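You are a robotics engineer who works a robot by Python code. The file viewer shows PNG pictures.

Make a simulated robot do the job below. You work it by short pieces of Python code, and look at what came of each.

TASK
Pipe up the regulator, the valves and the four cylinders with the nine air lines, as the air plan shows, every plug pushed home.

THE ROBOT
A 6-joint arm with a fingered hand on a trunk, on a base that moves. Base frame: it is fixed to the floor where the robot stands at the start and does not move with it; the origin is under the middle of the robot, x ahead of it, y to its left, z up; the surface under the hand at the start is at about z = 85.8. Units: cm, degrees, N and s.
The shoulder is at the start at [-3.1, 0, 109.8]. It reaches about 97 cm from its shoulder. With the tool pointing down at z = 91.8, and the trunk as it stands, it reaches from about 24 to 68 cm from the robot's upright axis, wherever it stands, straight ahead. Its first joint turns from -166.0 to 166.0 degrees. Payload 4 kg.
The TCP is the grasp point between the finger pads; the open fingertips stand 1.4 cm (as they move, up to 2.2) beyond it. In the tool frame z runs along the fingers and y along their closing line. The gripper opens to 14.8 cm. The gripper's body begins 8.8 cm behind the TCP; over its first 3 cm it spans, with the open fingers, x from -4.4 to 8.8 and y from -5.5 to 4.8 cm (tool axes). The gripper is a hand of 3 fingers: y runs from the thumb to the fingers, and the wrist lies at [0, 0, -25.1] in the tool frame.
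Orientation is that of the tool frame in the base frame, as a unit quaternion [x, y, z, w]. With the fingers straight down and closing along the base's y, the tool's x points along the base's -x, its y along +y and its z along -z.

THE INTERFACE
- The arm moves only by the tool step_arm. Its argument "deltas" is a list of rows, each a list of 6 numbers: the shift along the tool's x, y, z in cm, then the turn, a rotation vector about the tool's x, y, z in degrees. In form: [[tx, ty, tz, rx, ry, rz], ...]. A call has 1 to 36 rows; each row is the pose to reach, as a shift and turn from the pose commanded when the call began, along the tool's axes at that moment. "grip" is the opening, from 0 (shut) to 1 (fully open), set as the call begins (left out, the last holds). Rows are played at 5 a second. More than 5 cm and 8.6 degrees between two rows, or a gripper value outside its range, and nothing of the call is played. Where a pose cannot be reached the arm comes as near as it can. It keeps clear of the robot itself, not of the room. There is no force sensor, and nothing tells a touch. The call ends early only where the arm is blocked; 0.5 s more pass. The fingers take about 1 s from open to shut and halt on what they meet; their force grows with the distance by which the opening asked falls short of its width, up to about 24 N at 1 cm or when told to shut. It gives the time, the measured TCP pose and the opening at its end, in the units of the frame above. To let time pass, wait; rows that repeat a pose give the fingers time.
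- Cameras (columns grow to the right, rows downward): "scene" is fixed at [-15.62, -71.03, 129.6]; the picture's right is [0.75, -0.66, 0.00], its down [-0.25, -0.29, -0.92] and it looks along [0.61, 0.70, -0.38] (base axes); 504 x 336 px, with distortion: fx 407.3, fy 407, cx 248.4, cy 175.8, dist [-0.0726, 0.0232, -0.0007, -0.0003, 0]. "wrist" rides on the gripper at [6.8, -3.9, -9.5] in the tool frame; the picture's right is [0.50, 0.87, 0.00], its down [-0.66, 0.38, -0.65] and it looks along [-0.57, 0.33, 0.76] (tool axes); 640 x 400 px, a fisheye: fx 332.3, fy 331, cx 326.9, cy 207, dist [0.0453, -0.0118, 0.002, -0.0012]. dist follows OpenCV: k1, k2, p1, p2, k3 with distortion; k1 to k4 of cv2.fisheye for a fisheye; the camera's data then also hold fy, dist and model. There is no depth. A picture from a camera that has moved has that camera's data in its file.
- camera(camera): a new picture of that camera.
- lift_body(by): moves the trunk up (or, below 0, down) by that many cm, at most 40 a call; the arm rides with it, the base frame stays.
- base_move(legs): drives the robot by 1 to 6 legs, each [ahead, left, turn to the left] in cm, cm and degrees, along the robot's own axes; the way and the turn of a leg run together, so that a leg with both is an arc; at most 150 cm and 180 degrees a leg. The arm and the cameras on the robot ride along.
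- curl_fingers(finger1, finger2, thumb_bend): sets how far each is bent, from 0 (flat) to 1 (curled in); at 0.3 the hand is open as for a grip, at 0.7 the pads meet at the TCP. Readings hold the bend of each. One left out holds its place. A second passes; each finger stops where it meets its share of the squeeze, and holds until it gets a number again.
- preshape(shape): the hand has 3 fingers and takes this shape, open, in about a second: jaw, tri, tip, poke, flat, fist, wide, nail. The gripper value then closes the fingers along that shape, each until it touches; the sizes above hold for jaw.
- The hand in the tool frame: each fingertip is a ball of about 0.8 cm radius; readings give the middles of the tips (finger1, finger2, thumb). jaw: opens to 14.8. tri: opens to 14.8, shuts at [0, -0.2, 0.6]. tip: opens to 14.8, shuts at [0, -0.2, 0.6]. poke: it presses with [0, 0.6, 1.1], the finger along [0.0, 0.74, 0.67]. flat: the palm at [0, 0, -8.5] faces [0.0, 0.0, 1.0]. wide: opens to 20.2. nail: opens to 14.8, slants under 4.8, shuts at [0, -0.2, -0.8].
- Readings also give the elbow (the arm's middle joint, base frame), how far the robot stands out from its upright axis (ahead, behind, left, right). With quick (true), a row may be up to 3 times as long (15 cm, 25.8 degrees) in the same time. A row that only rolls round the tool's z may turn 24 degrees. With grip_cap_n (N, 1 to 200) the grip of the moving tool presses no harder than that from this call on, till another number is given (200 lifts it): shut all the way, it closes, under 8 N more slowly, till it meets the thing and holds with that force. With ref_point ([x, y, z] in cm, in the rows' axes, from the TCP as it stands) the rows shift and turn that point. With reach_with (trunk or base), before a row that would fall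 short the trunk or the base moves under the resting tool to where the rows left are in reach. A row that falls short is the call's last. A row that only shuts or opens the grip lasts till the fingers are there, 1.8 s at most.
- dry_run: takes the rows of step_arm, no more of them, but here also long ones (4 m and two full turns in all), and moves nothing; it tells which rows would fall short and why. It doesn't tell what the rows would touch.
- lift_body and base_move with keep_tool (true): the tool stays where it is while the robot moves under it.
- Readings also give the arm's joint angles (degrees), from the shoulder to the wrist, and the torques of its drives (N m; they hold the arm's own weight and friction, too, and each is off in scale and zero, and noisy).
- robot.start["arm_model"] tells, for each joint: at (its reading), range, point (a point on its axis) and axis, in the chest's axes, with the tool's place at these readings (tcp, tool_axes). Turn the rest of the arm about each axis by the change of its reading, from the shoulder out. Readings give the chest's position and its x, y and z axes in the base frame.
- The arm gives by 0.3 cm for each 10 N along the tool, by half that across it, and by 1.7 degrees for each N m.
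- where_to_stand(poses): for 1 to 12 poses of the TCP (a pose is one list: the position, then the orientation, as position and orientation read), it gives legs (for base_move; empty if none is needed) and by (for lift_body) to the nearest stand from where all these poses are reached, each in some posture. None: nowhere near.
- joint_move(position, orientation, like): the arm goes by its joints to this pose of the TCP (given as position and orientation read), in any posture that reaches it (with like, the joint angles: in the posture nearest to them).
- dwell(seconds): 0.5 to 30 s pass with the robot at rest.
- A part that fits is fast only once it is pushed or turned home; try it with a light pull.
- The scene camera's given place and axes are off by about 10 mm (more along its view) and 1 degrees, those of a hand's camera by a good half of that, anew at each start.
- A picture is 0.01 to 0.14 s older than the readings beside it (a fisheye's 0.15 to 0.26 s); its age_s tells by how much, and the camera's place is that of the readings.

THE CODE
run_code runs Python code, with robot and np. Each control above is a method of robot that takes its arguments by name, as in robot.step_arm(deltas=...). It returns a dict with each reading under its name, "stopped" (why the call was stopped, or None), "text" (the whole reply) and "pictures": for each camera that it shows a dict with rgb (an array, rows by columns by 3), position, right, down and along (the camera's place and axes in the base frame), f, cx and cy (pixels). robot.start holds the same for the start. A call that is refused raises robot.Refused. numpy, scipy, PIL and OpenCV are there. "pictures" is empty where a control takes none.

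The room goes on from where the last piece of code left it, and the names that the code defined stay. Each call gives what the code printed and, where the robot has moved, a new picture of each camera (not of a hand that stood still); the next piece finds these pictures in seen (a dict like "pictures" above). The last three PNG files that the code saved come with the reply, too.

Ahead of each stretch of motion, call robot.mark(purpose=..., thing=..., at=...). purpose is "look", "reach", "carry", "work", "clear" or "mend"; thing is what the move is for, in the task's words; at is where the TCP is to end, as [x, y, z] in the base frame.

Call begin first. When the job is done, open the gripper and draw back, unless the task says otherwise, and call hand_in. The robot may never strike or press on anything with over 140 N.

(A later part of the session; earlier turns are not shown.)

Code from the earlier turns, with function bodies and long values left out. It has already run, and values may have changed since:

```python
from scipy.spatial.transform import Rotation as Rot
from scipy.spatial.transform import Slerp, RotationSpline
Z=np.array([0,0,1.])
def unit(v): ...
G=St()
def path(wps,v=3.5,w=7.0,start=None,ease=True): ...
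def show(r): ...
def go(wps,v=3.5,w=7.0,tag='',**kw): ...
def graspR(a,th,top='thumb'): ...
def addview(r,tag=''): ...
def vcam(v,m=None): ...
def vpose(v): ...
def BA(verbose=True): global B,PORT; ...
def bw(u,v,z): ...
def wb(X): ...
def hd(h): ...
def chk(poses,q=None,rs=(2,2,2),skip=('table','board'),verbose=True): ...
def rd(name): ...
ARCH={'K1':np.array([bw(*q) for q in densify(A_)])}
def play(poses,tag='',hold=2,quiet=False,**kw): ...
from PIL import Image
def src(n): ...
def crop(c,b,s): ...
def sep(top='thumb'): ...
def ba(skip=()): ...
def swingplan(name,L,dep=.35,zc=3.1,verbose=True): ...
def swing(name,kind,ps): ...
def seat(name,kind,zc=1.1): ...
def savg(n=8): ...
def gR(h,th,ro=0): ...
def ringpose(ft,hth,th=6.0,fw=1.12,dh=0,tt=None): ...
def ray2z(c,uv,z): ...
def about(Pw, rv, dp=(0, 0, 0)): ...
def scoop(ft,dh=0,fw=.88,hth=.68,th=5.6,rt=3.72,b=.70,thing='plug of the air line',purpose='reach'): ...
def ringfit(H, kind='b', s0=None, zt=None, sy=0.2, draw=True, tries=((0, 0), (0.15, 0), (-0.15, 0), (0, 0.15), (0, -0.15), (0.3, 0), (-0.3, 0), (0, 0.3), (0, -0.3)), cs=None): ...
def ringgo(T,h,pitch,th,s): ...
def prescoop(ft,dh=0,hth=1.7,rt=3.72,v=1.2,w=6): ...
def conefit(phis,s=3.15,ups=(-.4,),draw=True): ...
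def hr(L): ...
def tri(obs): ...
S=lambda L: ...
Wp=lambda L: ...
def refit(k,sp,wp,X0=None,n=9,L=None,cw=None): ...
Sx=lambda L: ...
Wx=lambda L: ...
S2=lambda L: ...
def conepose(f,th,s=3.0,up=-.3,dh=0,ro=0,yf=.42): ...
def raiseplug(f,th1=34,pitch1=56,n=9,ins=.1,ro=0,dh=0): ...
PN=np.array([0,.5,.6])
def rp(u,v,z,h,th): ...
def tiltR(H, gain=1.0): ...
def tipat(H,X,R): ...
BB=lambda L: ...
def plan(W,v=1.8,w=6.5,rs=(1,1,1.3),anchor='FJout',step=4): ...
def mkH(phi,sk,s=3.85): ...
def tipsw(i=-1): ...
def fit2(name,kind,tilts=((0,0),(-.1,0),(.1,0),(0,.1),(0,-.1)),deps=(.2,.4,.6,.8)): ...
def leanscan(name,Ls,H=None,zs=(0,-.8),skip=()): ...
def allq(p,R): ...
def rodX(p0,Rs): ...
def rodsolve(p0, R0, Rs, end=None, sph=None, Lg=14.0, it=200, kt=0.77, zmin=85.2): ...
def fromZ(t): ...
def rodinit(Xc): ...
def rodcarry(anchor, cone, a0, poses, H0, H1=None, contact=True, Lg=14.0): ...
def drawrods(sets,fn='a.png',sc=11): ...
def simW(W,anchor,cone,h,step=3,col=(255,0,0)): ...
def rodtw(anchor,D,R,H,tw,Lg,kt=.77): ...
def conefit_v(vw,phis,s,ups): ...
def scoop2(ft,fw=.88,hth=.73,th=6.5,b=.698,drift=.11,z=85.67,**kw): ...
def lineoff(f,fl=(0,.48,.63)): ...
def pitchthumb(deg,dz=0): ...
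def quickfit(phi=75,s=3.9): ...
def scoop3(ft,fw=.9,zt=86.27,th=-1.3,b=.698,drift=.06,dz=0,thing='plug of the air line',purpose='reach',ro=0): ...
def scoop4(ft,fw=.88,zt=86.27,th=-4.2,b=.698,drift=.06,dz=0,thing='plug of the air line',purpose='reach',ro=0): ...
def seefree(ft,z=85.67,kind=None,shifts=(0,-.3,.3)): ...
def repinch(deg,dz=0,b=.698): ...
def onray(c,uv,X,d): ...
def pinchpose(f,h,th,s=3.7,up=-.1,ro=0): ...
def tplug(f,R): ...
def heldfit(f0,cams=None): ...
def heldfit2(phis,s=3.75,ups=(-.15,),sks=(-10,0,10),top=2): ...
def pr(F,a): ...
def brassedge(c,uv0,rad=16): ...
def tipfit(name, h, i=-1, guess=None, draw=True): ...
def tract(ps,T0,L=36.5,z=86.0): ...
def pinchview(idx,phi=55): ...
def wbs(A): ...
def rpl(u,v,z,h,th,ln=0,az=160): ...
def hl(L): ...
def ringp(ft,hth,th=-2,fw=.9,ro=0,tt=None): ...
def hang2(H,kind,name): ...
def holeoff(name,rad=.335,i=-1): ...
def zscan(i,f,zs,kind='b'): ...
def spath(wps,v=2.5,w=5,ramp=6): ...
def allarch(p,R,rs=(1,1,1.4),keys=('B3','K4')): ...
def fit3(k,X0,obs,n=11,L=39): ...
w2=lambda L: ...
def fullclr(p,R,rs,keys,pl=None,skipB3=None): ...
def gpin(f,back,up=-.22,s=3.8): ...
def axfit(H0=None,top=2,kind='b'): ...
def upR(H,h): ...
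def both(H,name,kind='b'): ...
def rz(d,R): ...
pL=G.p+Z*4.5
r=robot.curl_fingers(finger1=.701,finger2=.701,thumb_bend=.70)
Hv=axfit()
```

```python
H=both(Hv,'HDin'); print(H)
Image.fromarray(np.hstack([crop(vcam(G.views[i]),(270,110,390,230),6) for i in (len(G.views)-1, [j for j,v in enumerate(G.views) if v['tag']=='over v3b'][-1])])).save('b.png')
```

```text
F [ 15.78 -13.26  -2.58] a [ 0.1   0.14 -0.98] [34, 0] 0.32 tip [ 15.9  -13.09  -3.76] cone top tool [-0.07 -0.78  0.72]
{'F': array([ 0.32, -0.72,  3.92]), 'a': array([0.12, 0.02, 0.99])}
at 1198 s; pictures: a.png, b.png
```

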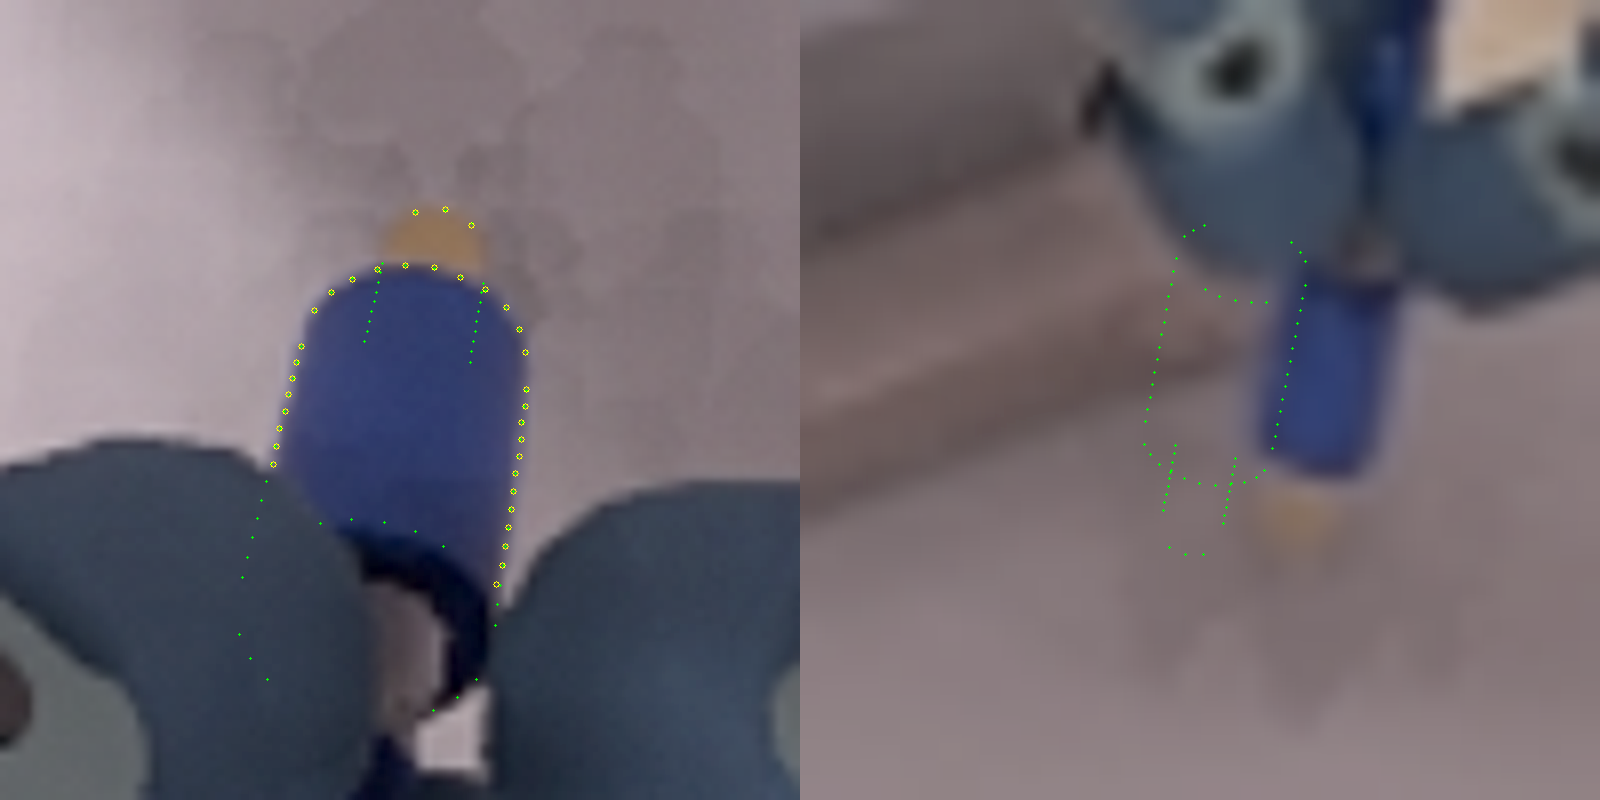

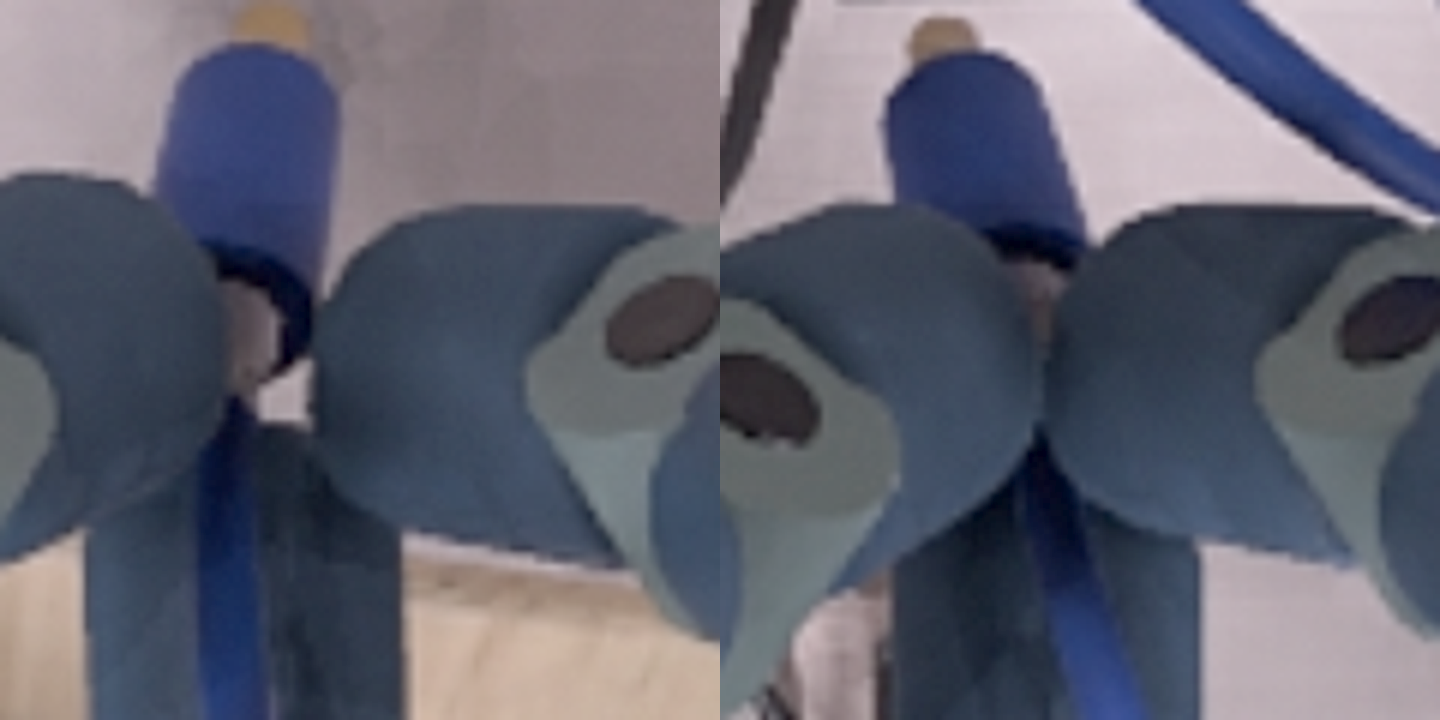

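```python
P=PORT['HDin']; H=dict(F=np.array([.1,-.6,4.05]),a=unit([.08,.02,.99])); R1=upR(H,180); tipT=H['F']+H['a']*1.2
sl=Slerp([0,1],Rot.concatenate([G.R,R1]))
pE=P+Z*2.0-R1.apply(tipT)
wp=[(bw(53.8,-25.2,97),sl(.05)),(bw(49,-22.5,107.5),sl(.35)),(bw(41,-16.5,112.3),sl(.7)),(bw(35.3,-12.6,109.5),sl(1)),(bw(34.4,-11.8,102.5),R1),(bw(35.6,-11.6,99.3),R1),(pE,R1)]
ps=spath(wp,v=2.2,w=5,ramp=4); Q=chk(ps,rs=(1,1,1))
keys=('B3','K4','K3','K1','B1','K2','B2')
for j,(p,R) in enumerate(ps):
    tip=p+R.apply(tipT); dpl=min(np.linalg.norm(ARCH['B3']-(tip-R.apply(H['a'])*s),axis=1).min() for s in (0,1.5,3))
    print(wb(p),np.round(Q[j,:7]),'plug-B3 %.1f'%dpl,fullclr(p,R,(1,1,1),keys)[:2])
for h in (160,170,180,190,200):
    R=graspR(hd(h),0); print(h,fullclr(P+Z*2.95,R,(2.1,2.1,2.1),keys)[:2],fullclr(P+Z*2.1,R,(1.3,1.3,1.3),keys)[:2])
```

```text
rows 27 end q [ 23.  20.   0. 122.  -5.  35.  -9.] min margin [128.  70.  99.  19. 156.  56. 156.] min q6 34 max step 4 err 0.01 clear ((3.76, 'f1.2', 'P_HDout'), 26)
[ 54.37 -25.54  92.36] [ 36.  48.   0.  80.   8.  48. -14.] plug-B3 13.4 ({}, (4.9, 'f1.0', 'P_v4k'))
[ 54.31 -25.5   93.27] [ 36.  47.   0.  80.   7.  49. -14.] plug-B3 13.1 ({}, (5.12, 'f1.1', 'P_v4k'))
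[ 54.18 -25.43  94.54] [ 36.  45.   0.  80.   7.  50. -13.] plug-B3 12.8 ({}, (5.41, 'f1.1', 'P_v4k'))
[ 53.88 -25.25  96.52] [ 36.  43.   0.  81.   7.  51. -13.] plug-B3 12.4 ({}, (5.96, 'f1.1', 'P_v4k'))
[ 53.43 -24.99  98.65] [ 35.  41.   0.  82.   6.  53. -14.] plug-B3 11.9 ({}, (7.01, 'f1.1', 'P_v4k'))
[ 52.83 -24.67 100.54] [ 35.  38.   0.  83.   6.  55. -14.] plug-B3 11.7 ({}, (8.11, 'f1.2', 'P_v4b'))
[ 52.03 -24.24 102.54] [ 35.  36.   0.  84.   5.  56. -14.] plug-B3 11.3 ({}, (9.3, 'f1.2', 'P_v4b'))
[ 51.09 -23.72 104.45] [ 35.  33.   0.  86.   4.  57. -15.] plug-B3 11.1 ({}, (10.61, 'f1.2', 'P_v4b'))
[ 49.99 -23.1  106.24] [ 35.  30.   0.  88.   4.  58. -15.] plug-B3 11.1 ({}, (12.04, 'f1.2', 'P_v4b'))
[ 48.7  -22.31 107.83] [ 35.  27.   0.  90.   3.  59. -15.] plug-B3 9.9 ({}, (13.2, 'th.2', 'P_GRout'))
[ 47.3  -21.31 109.18] [ 34.  23.   0.  93.   2.  59. -16.] plug-B3 8.7 ({}, (14.16, 'th.2', 'P_GRout'))
[ 45.82 -20.19 110.35] [ 33.  20.   0.  96.   2.  59. -16.] plug-B3 7.6 ({}, (15.18, 'th.2', 'P_GRout'))
[ 44.27 -18.98 111.32] [ 32.  17.   0.  99.   1.  59. -16.] plug-B3 6.4 ({}, (16.17, 'f2.2', 'P_GRout'))
[ 42.77 -17.82 111.98] [ 32.  14.   0. 103.   1.  59. -16.] plug-B3 5.3 ({}, (16.95, 'f2.2', 'P_GRout'))
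[ 41.04 -16.53 112.3 ] [ 31.  11.   0. 106.  -0.  58. -16.] plug-B3 4.2 ({}, (17.23, 'f1.2', 'P_HDout'))
[ 39.25 -15.29 112.01] [ 29.   8.   0. 111.  -1.  57. -15.] plug-B3 3.1 ({}, (16.88, 'f1.2', 'P_HDout'))
[ 37.52 -14.13 111.34] [ 28.   6.   0. 115.  -2.  55. -15.] plug-B3 2.8 ({}, (16.42, 'f1.2', 'P_HDout'))
[ 35.92 -13.05 110.31] [ 27.   4.   0. 119.  -3.  53. -15.] plug-B3 3.3 ({}, (15.85, 'f1.2', 'P_HDout'))
[ 35.01 -12.35 108.5 ] [ 26.   4.   0. 123.  -4.  49. -14.] plug-B3 3.9 ({}, (14.54, 'f1.2', 'P_HDout'))
[ 34.66 -12.04 106.36] [ 26.   6.   0. 125.  -4.  45. -13.] plug-B3 4.2 ({}, (12.83, 'f1.2', 'P_HDout'))
[ 34.46 -11.85 104.19] [ 25.   8.   0. 127.  -4.  42. -12.] plug-B3 4.5 ({}, (11.15, 'f1.2', 'P_HDout'))
[ 34.42 -11.8  102.18] [ 25.  10.   0. 128.  -5.  38. -12.] plug-B3 5.1 ({}, (9.66, 'f1.2', 'P_HDout'))
[ 35.06 -11.69 100.1 ] [ 25.  13.   0. 128.  -5.  35. -11.] plug-B3 5.4 ({'B3:f2.0': -0.5, 'B3:f2.1': -0.5}, (7.77, 'f1.2', 'P_HDout'))
[ 36.43 -11.51  98.69] [ 24.  17.   0. 126.  -5.  34. -10.] plug-B3 5.1 ({'B3:f2.0': -0.7, 'B3:f2.1': -0.2}, (5.84, 'f1.2', 'P_HDout'))
[ 37.61 -11.42  98.22] [ 23.  18.   0. 124.  -6.  34.  -9.] plug-B3 4.5 ({'B3:f1.1': -0.1, 'B3:f1.2': -0.1, 'B3:f2.0': 0.3}, (4.65, 'f1.2', 'P_HDout'))
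[ 38.51 -11.36  98.05] [ 23.  19.   0. 122.  -6.  34.  -9.] plug-B3 4.0 ({'B3:f1.1': -0.3, 'B3:f1.2': -0.5}, (3.89, 'f1.2', 'P_HDout'))
[ 38.69 -11.34  98.03] [ 23.  20.   0. 122.  -5.  35.  -9.] plug-B3 3.9 ({'B3:f1.1': -0.3, 'B3:f1.2': -0.6}, (3.76, 'f1.2', 'P_HDout'))
160 ({'B3:f1.0': -0.1, 'B3:f1.1': -0.1, 'B3:f2.0': -0.6, 'B3:palm': -1.4, 'B3:body': -0.7, 'K3:f2.1': -0.0, 'K3:f2.2': -0.2}, (1.43, 'f1.2', 'P_HDout')) ({'B3:f1.0': -0.6, 'B3:f1.1': -0.1, 'B3:f2.0': 0.1, 'B3:palm': -1.3, 'B3:body': -1.5, 'K3:f2.1': -0.5, 'K3:f2.2': -0.5}, (0.72, 'f1.2', 'c_HDin'))
170 ({'B3:f2.0': -0.2, 'B3:palm': -0.9, 'B3:body': -0.7, 'K3:f2.1': 0.1, 'K3:f2.2': -0.3}, (1.82, 'f1.2', 'c_HDin')) ({'B3:f1.0': -0.2, 'B3:palm': -0.9, 'B3:body': -1.5, 'K3:f2.1': -0.4, 'K3:f2.2': -0.5}, (0.72, 'f1.2', 'c_HDin'))
180 ({'B3:f2.0': 0.3, 'B3:palm': -0.4, 'B3:body': -0.7, 'K3:f2.2': -0.2}, (1.84, 'f2.2', 'c_HDin')) ({'B3:f1.0': 0.3, 'B3:palm': -0.4, 'B3:body': -1.5, 'K3:f2.1': -0.1, 'K3:f2.2': -0.5}, (0.74, 'f2.2', 'c_HDin'))
190 ({'B3:palm': 0.0, 'B3:body': -0.7, 'K3:f2.2': 0.0}, (1.82, 'f2.2', 'c_HDin')) ({'B3:palm': 0.0, 'B3:body': -1.5, 'K3:f2.1': 0.3, 'K3:f2.2': -0.5}, (0.72, 'f2.2', 'c_HDin'))
200 ({'B3:body': -0.7, 'K3:f2.2': 0.3}, (1.43, 'f2.2', 'P_HDout')) ({'B3:body': -1.5, 'K3:f2.2': -0.4}, (0.72, 'f2.2', 'c_HDin'))
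at 1198 s; pictures: none, as the robot has not moved
```

```python
R1=upR(H,203); sl=Slerp([0,1],Rot.concatenate([G.R,R1]))
pE=P+Z*2.0-R1.apply(tipT)
wp=[(bw(53.8,-25.2,97),sl(.03)),(bw(49,-22.5,107.5),sl(.25)),(bw(41,-16.5,112.6),sl(.55)),(bw(34.8,-12.6,109.8),sl(.85)),(bw(33.6,-11.8,102.5),R1),(bw(35.0,-11.5,99.2),R1),(pE,R1)]
ps=spath(wp,v=2.0,w=5,ramp=4); Q=chk(ps,rs=(1,1,1))
robot.mark(purpose='carry',thing='fourth blue air line to hold-down IN',at=pE.tolist())
play(ps,tag='over HDin',hold=3); ba(); Hv=axfit()
cs=savg(16); Image.fromarray(crop(cs,(210,110,410,260),7)).save('b.png')
```

```text
rows 30 end q [ 23.  19.   0. 124.  -5.  32. -32.] min margin [128.  70.  99.  16. 156.  56. 136.] min q6 31 max step 4 err 0.02 clear ((3.69, 'f2.2', 'P_HDout'), 29)
t 1204.2 pos [36.14, -17.15, 98.06] err [-0.03  0.19  0.03] rot err [-0.05 -0.04  0.13] gap 0.04 stopped None
  tips [[0.68, 0.43, 0.61], [-0.76, 0.44, 0.72], [0.0, -0.91, 0.87]] bend [0.7, 0.69, 0.7] 
  q [22.6, 18.4, 0.0, 124.3, -5.1, 31.7, -31.7] tau [0.73, -14.72, -0.26, -4.31, -0.09, -0.11, 0.02]
[-0.15  0.12  4.23] [-0.03  0.04  1.  ] [19] 0.32 world a [ 0.07 -0.1  -0.99] tip [ 38.84 -11.52  92.59]
[-0.13  0.11  4.21] [-0.03  0.04  1.  ] [19] 0.35 world a [ 0.06 -0.09 -0.99] tip [ 38.83 -11.5   92.62]
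at 1205 s; pictures: scene, wrist, a.png, b.png
```

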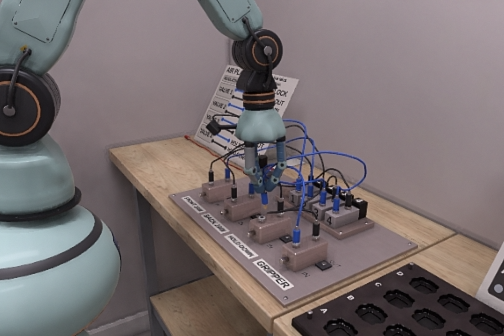

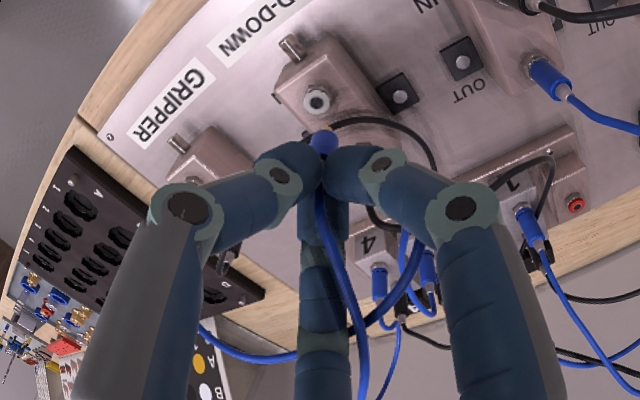

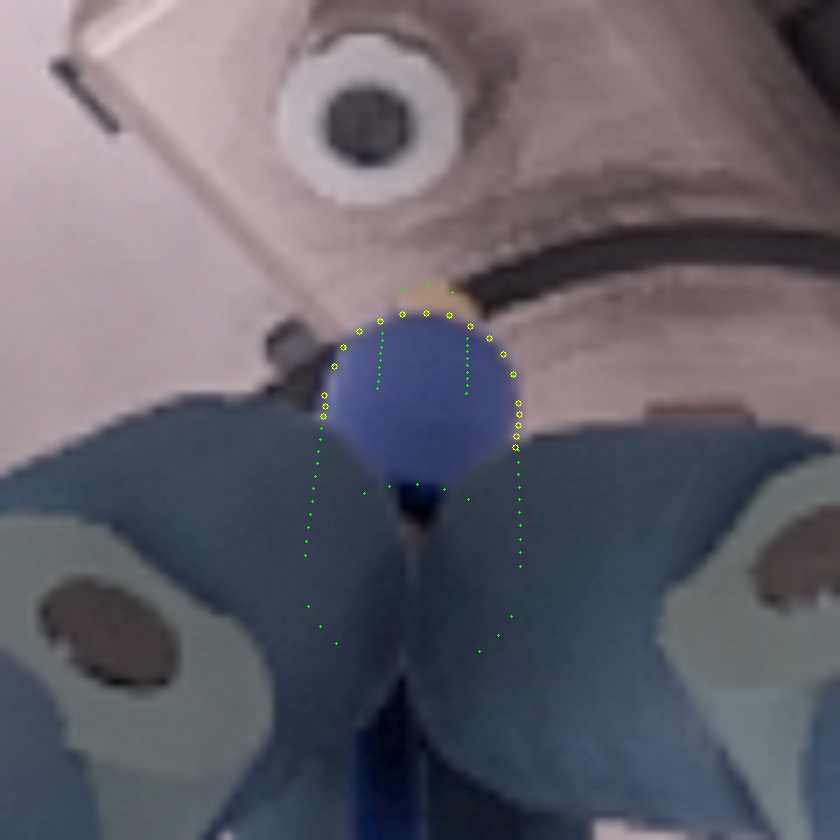

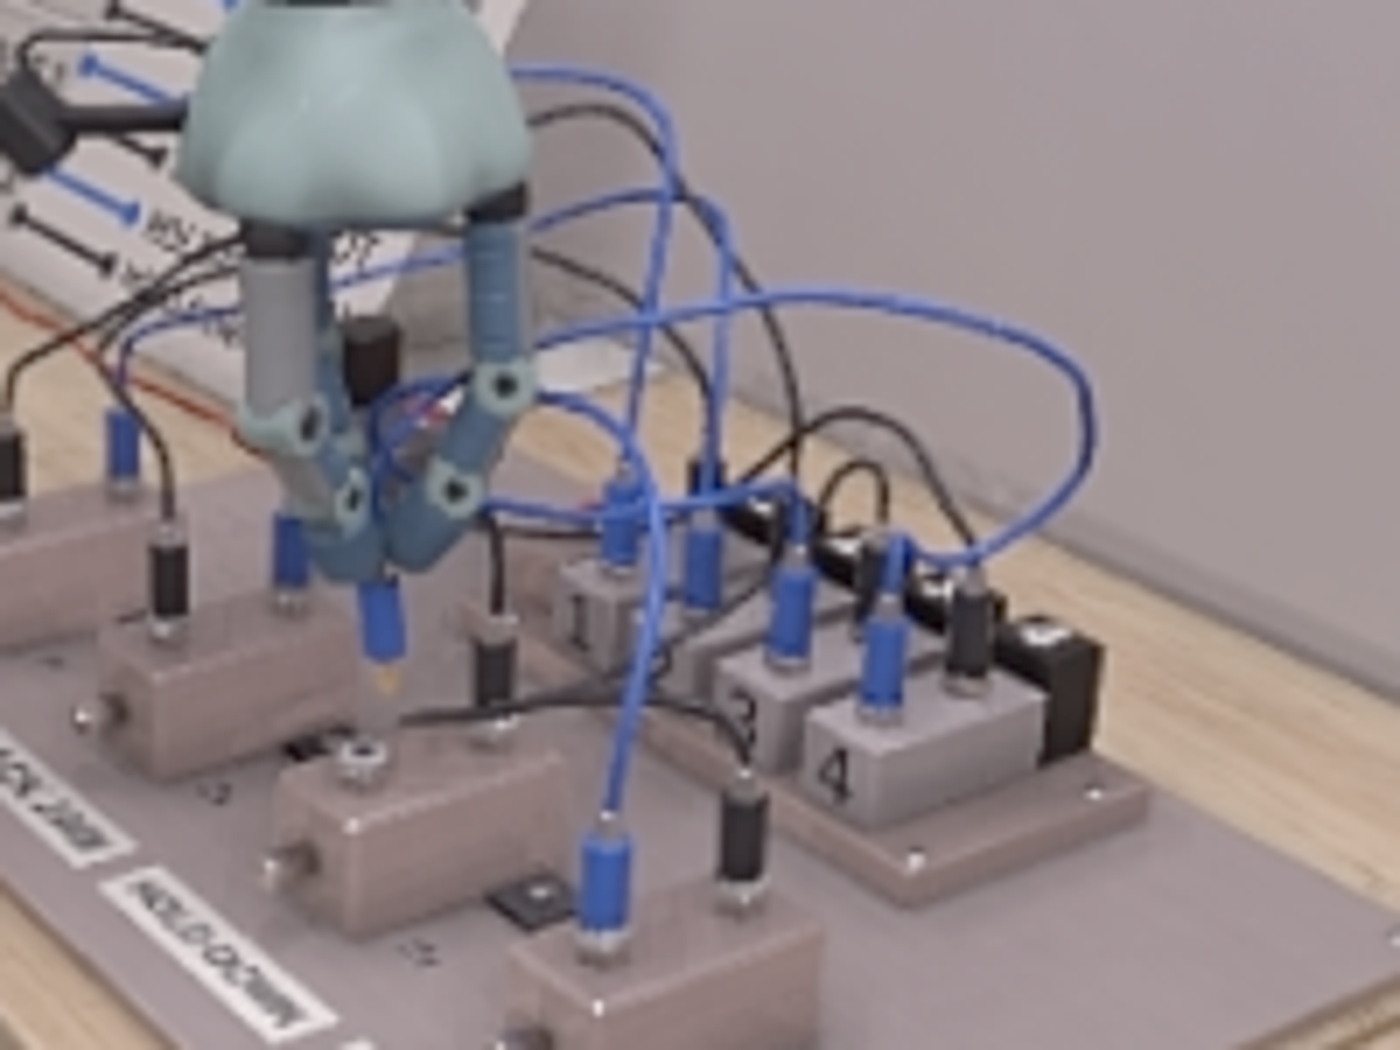

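```python
H=both(Hv,'HDin'); o=holeoff('HDin')
R2=tiltR(H,.9); g=tipat(H,P+o+Z*.45,R2)
go([g],v=.6,w=2.5,tag='at mouth',quiet=True); ba(); H=both(H,'HDin'); o=holeoff('HDin'); t=tipfit('HDin',.45,guess=H)
```

```text
F [0.79 0.15 2.92] a [ 0.1  -0.05 -0.99] [19, 39] 0.32 tip [0.92 0.09 1.72] cone top tool [-0.14 -0.15  1.1 ]
hole off [0.01 0.01 0.  ] 23 rms 0.29
F [0.03 0.05 1.76] a [ 0.03  0.01 -1.  ] [19, 38] 0.36 tip [0.07 0.06 0.56] cone top tool [-0.12 -0.19  1.09]
hole off [ 0.   -0.03  0.  ] 22 rms 0.33
tip-port [0.06 0.01 0.45] 8 rms 0.24 f-line [0.49 0.35 5.35]
at 1206 s; pictures: scene, wrist, a.png, b.png
```

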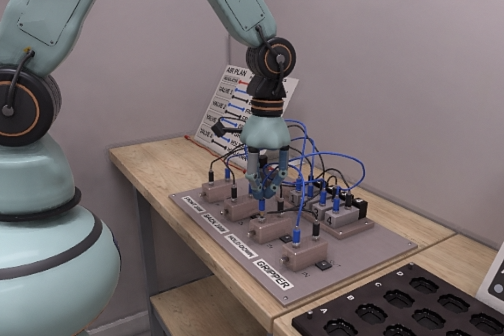

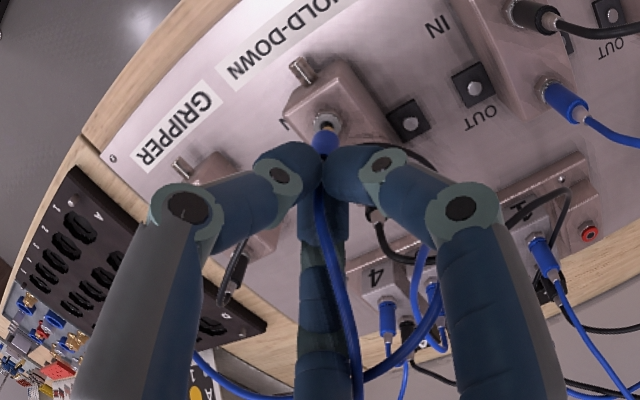

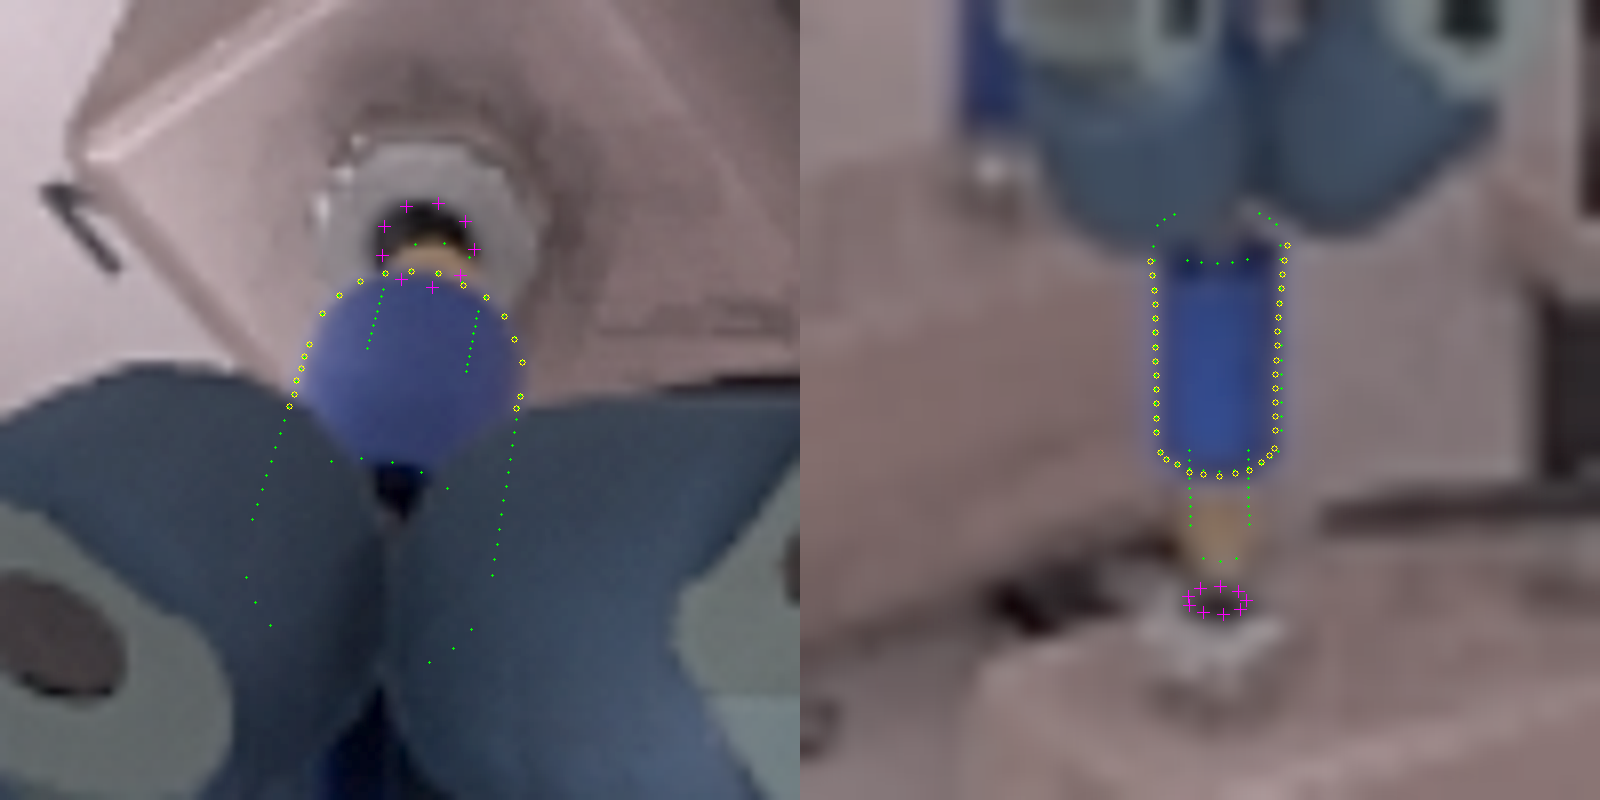

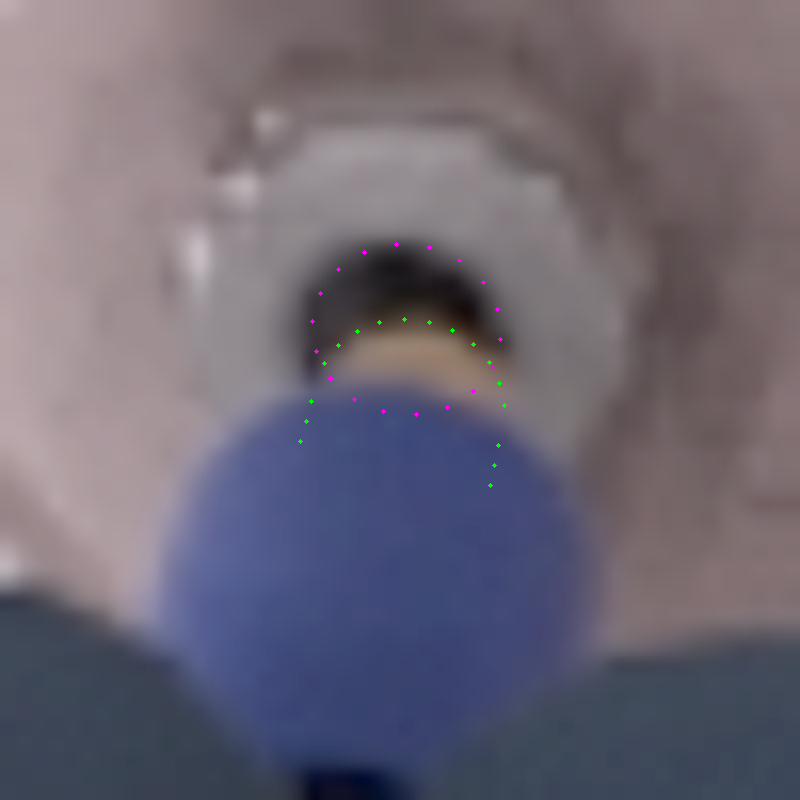

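```python
rfree=G.r
g1=tipat(H,P+o+Z*.2,vpose(G.views[-1])[1]); g2=(g1[0]-Z*.85,g1[1])
robot.mark(purpose='work',thing='enter the plug in hold-down IN',at=g2[0].tolist())
play(path([g1],v=.3,ease=False)+[g1]+path([g2],v=.25,ease=False,start=g1),tag='enter',quiet=True); rd('HDin'); ba(['HDin']); H1=both(H,'HDin')
```

```text
cmd 4.77 TCP over port 4.78 force [ 0.03 -0.45  1.37]
F [0.07 0.03 0.74] a [-0.04 -0.07 -1.  ] [14, 39] 0.33 tip [ 0.02 -0.05 -0.46] cone top tool [0.01 0.24 0.83]
at 1209 s; pictures: scene, wrist, a.png
```

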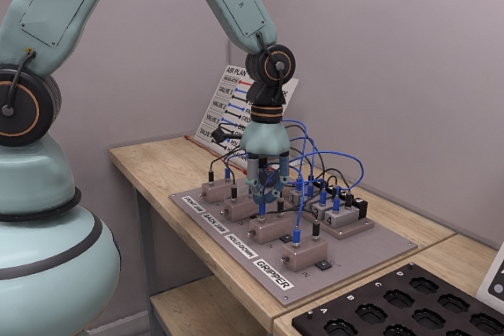

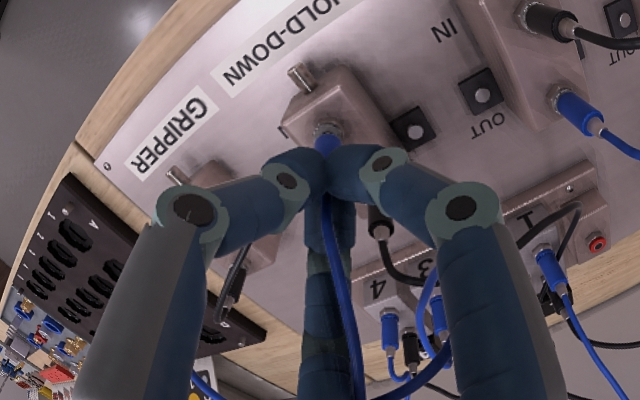

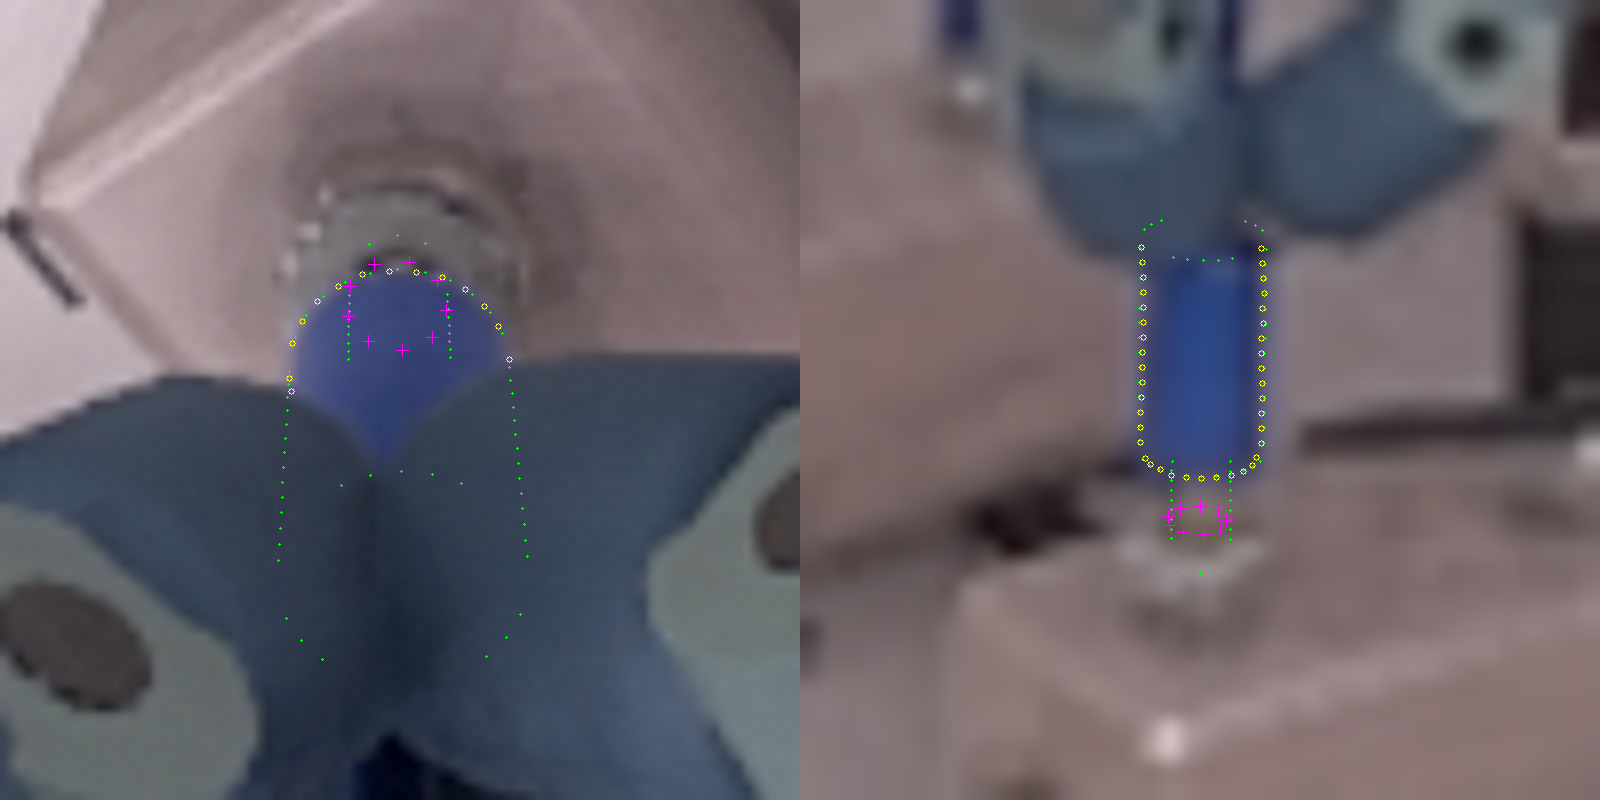

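```python
g3=(G.p-Z*.6+bw(-.08,-.15,0),G.R)
play(path([g3],v=.2,ease=False),tag='enter2',quiet=True); rd('HDin'); ba(['HDin']); H1=both(H1,'HDin'); print([wb(t-P) for t in tipsw()])
ps=swingplan('HDin',200,dep=.6,zc=2.95)
```

```text
cmd 4.17 TCP over port 4.57 force [ 0.22  0.11 10.35]
F [-0.01  0.01  0.47] a [-0.01 -0.   -1.  ] [15, 38] 0.32 tip [-0.03  0.01 -0.73] cone top tool [-0.11  0.1   0.84]
[array([-0.01,  0.87,  3.88]), array([ 0.71, -0.52,  3.79]), array([-0.86, -0.15,  3.82])]
plug [0.54, 0.49, 0.52] (1.17, 'f2.1', 'P_HDout') [(-0.7, 'body', 'B3', 2), (0.3, 'f2.2', 'K3', 2)]
rows 3 end q [ 26.  25.   0. 124.   4.  28. -40.] min margin [138.  93.  99.  23. 160.  82. 132.] min q6 28 max step 4 err 0.00 clear ((1.45, 'f2.2', 'P_HDout'), 2)
at 1210 s; pictures: scene, wrist, a.png
```

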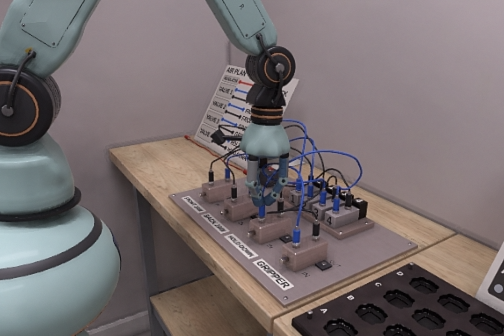

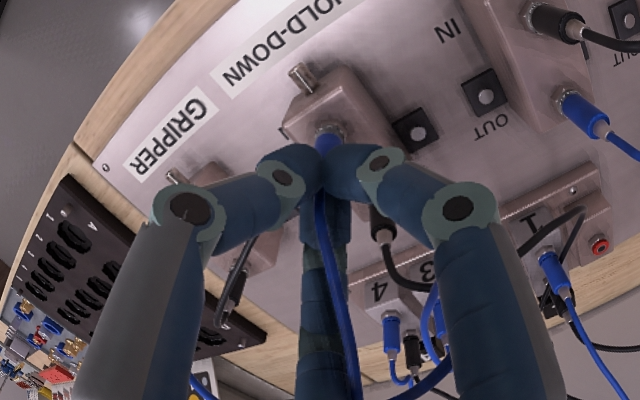

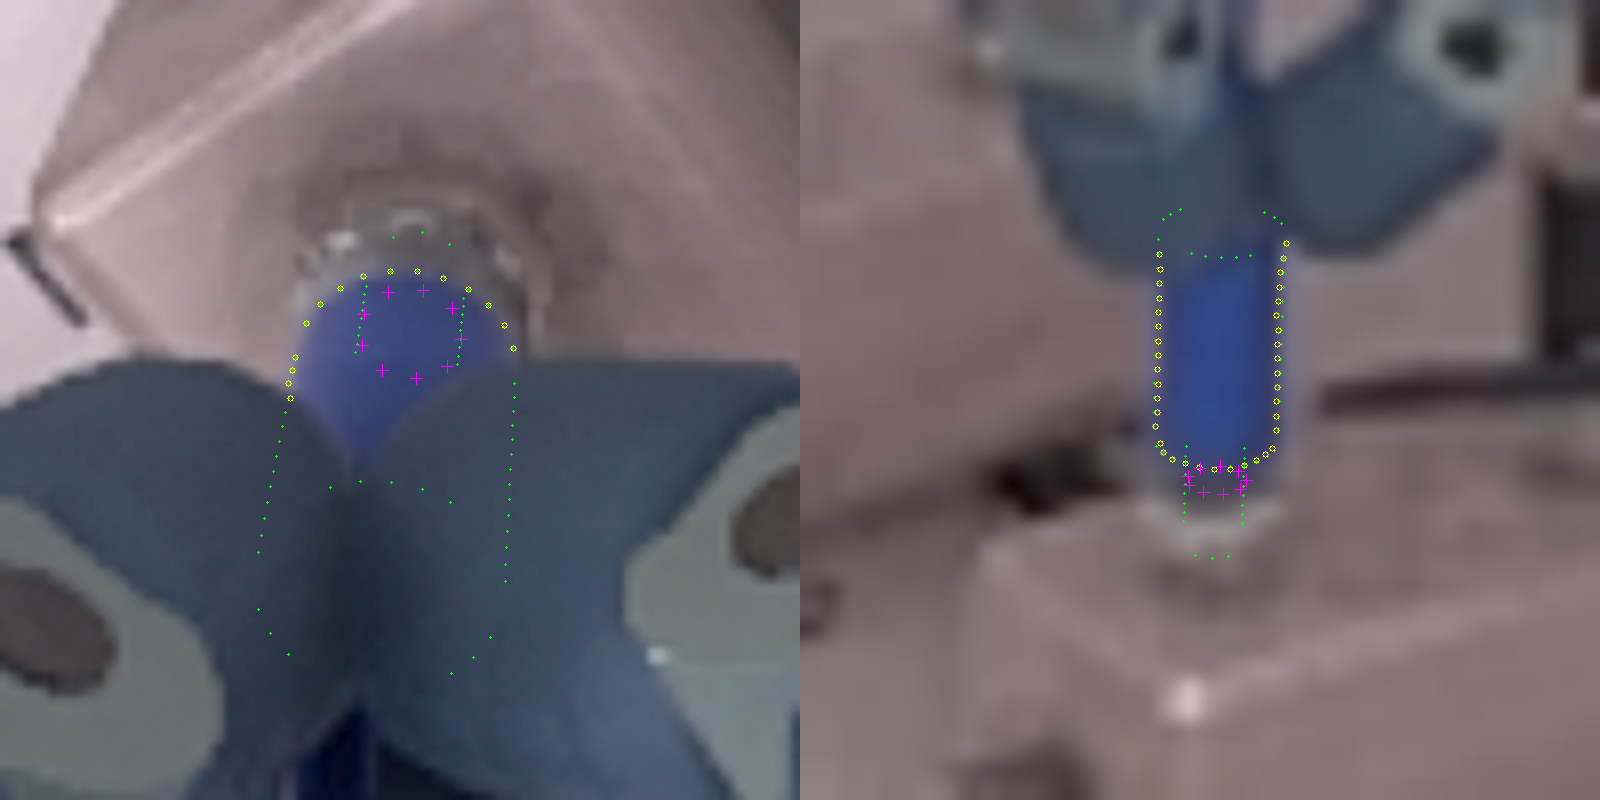

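```python
fz=swing('HDin','b',ps)
```

```text
t 1211.5 pos [35.51, -17.56, 93.69] err [-0.05  0.26 -0.06] rot err [-0.06 -0.02 -0.01] gap 2.48 stopped None
  tips [[1.86, 1.14, 0.66], [-1.77, 1.06, 0.53], [-0.07, -2.07, 0.58]] bend [0.63, 0.63, 0.63] 
  q [26.1, 24.5, 0.0, 124.3, 3.8, 27.5, -39.8] tau [0.79, -16.06, -0.21, -3.94, -0.02, -0.11, 0.0]
gap 0.57 axis [ 0.06 -0.01 -1.  ] tilt 3.3 at port [-0.01 -0.02] [45] rms 0.37 sd [0.01 0.02 0.04 0.01 0.01] | tool F [-0.01 -0.    2.29] [-0.02  0.05  1.  ]
TCP-port [-0.03  0.    2.86]
at 1212 s; pictures: scene, wrist, a.png, b.png
```

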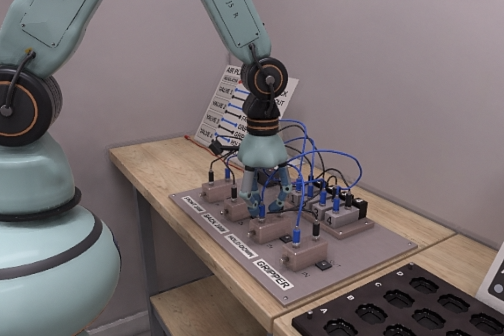

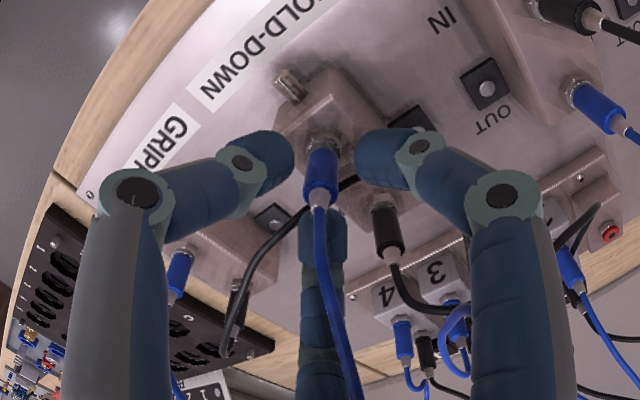

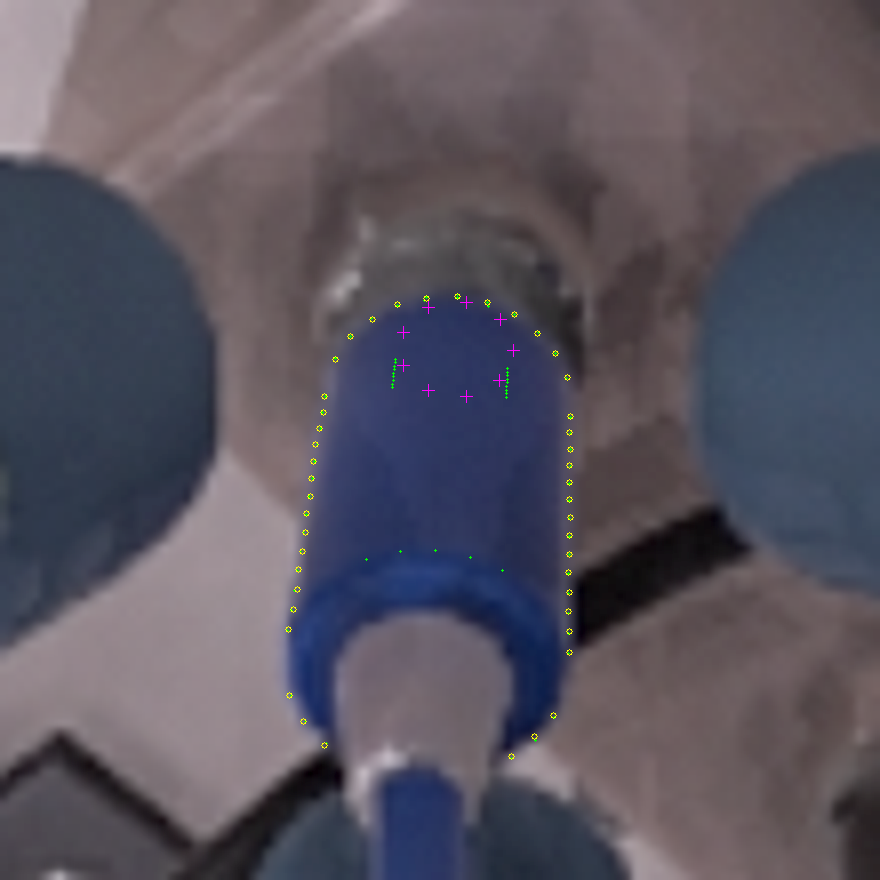

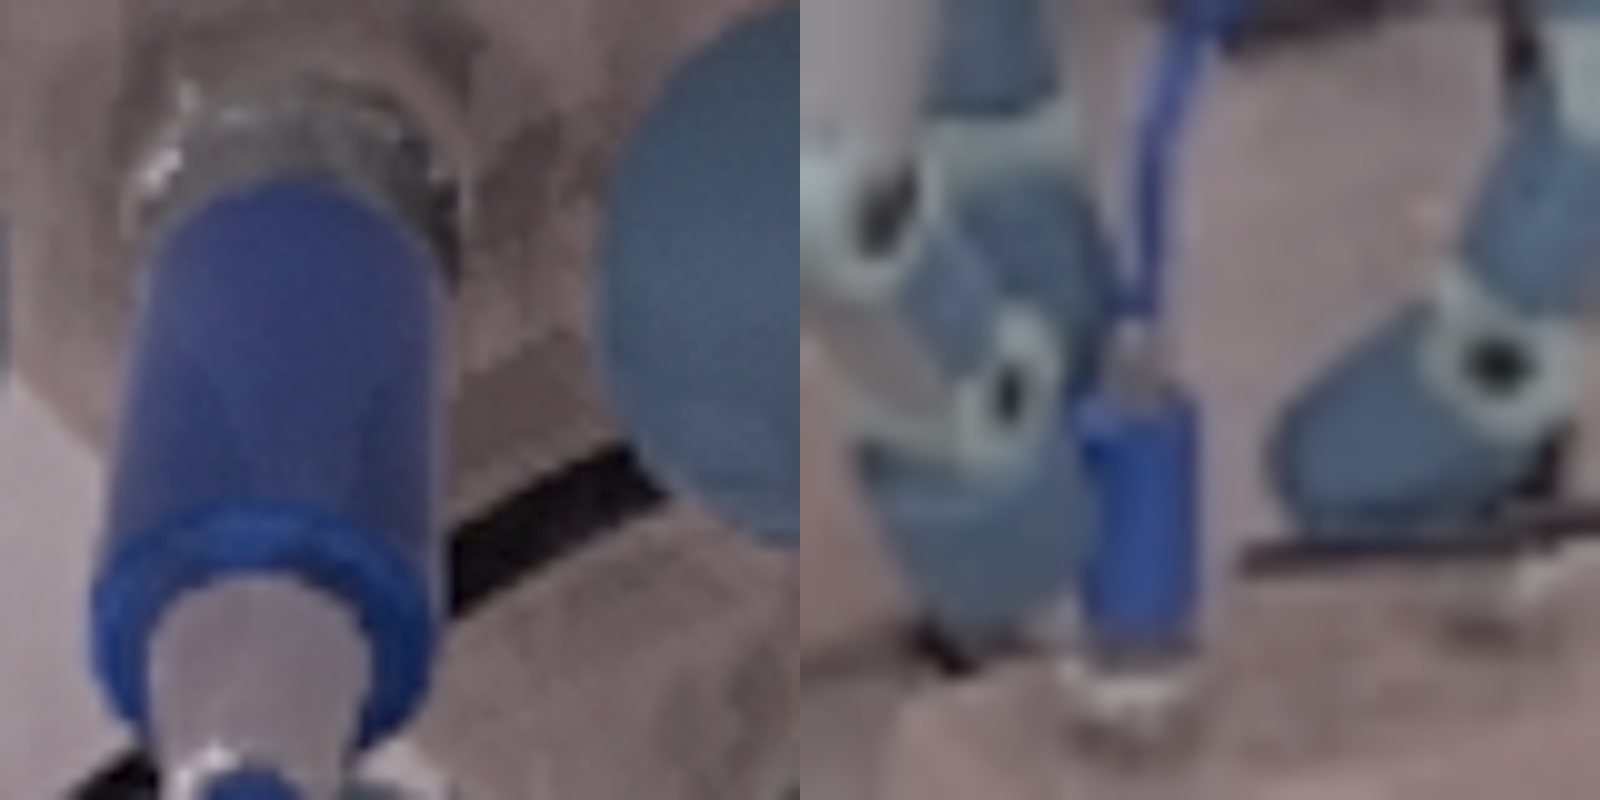

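```python
seat('HDin','b')
```

```text
t 1215.1 pos [35.38, -17.59, 93.07] err [0.04 0.22 1.17] rot err [-0.26 -0.45 -0.08] gap 0.84 stopped None
  tips [[0.84, 0.55, 0.58], [-1.04, 0.59, 0.61], [-0.01, -1.07, 0.54]] bend [0.69, 0.68, 0.68] 
  q [26.2, 25.5, 0.0, 124.7, 4.1, 25.7, -40.1] tau [1.25, -2.28, 0.2, 3.84, -0.36, 0.67, 0.05]
  cmd 1.10 TCP over port 2.27 force [ 3.73  1.69 32.33]
  cmd 2.89 TCP over port 2.58 force [ 2.97 -0.58 -8.77]
at 1216 s; pictures: scene, wrist, a.png, b.png
```

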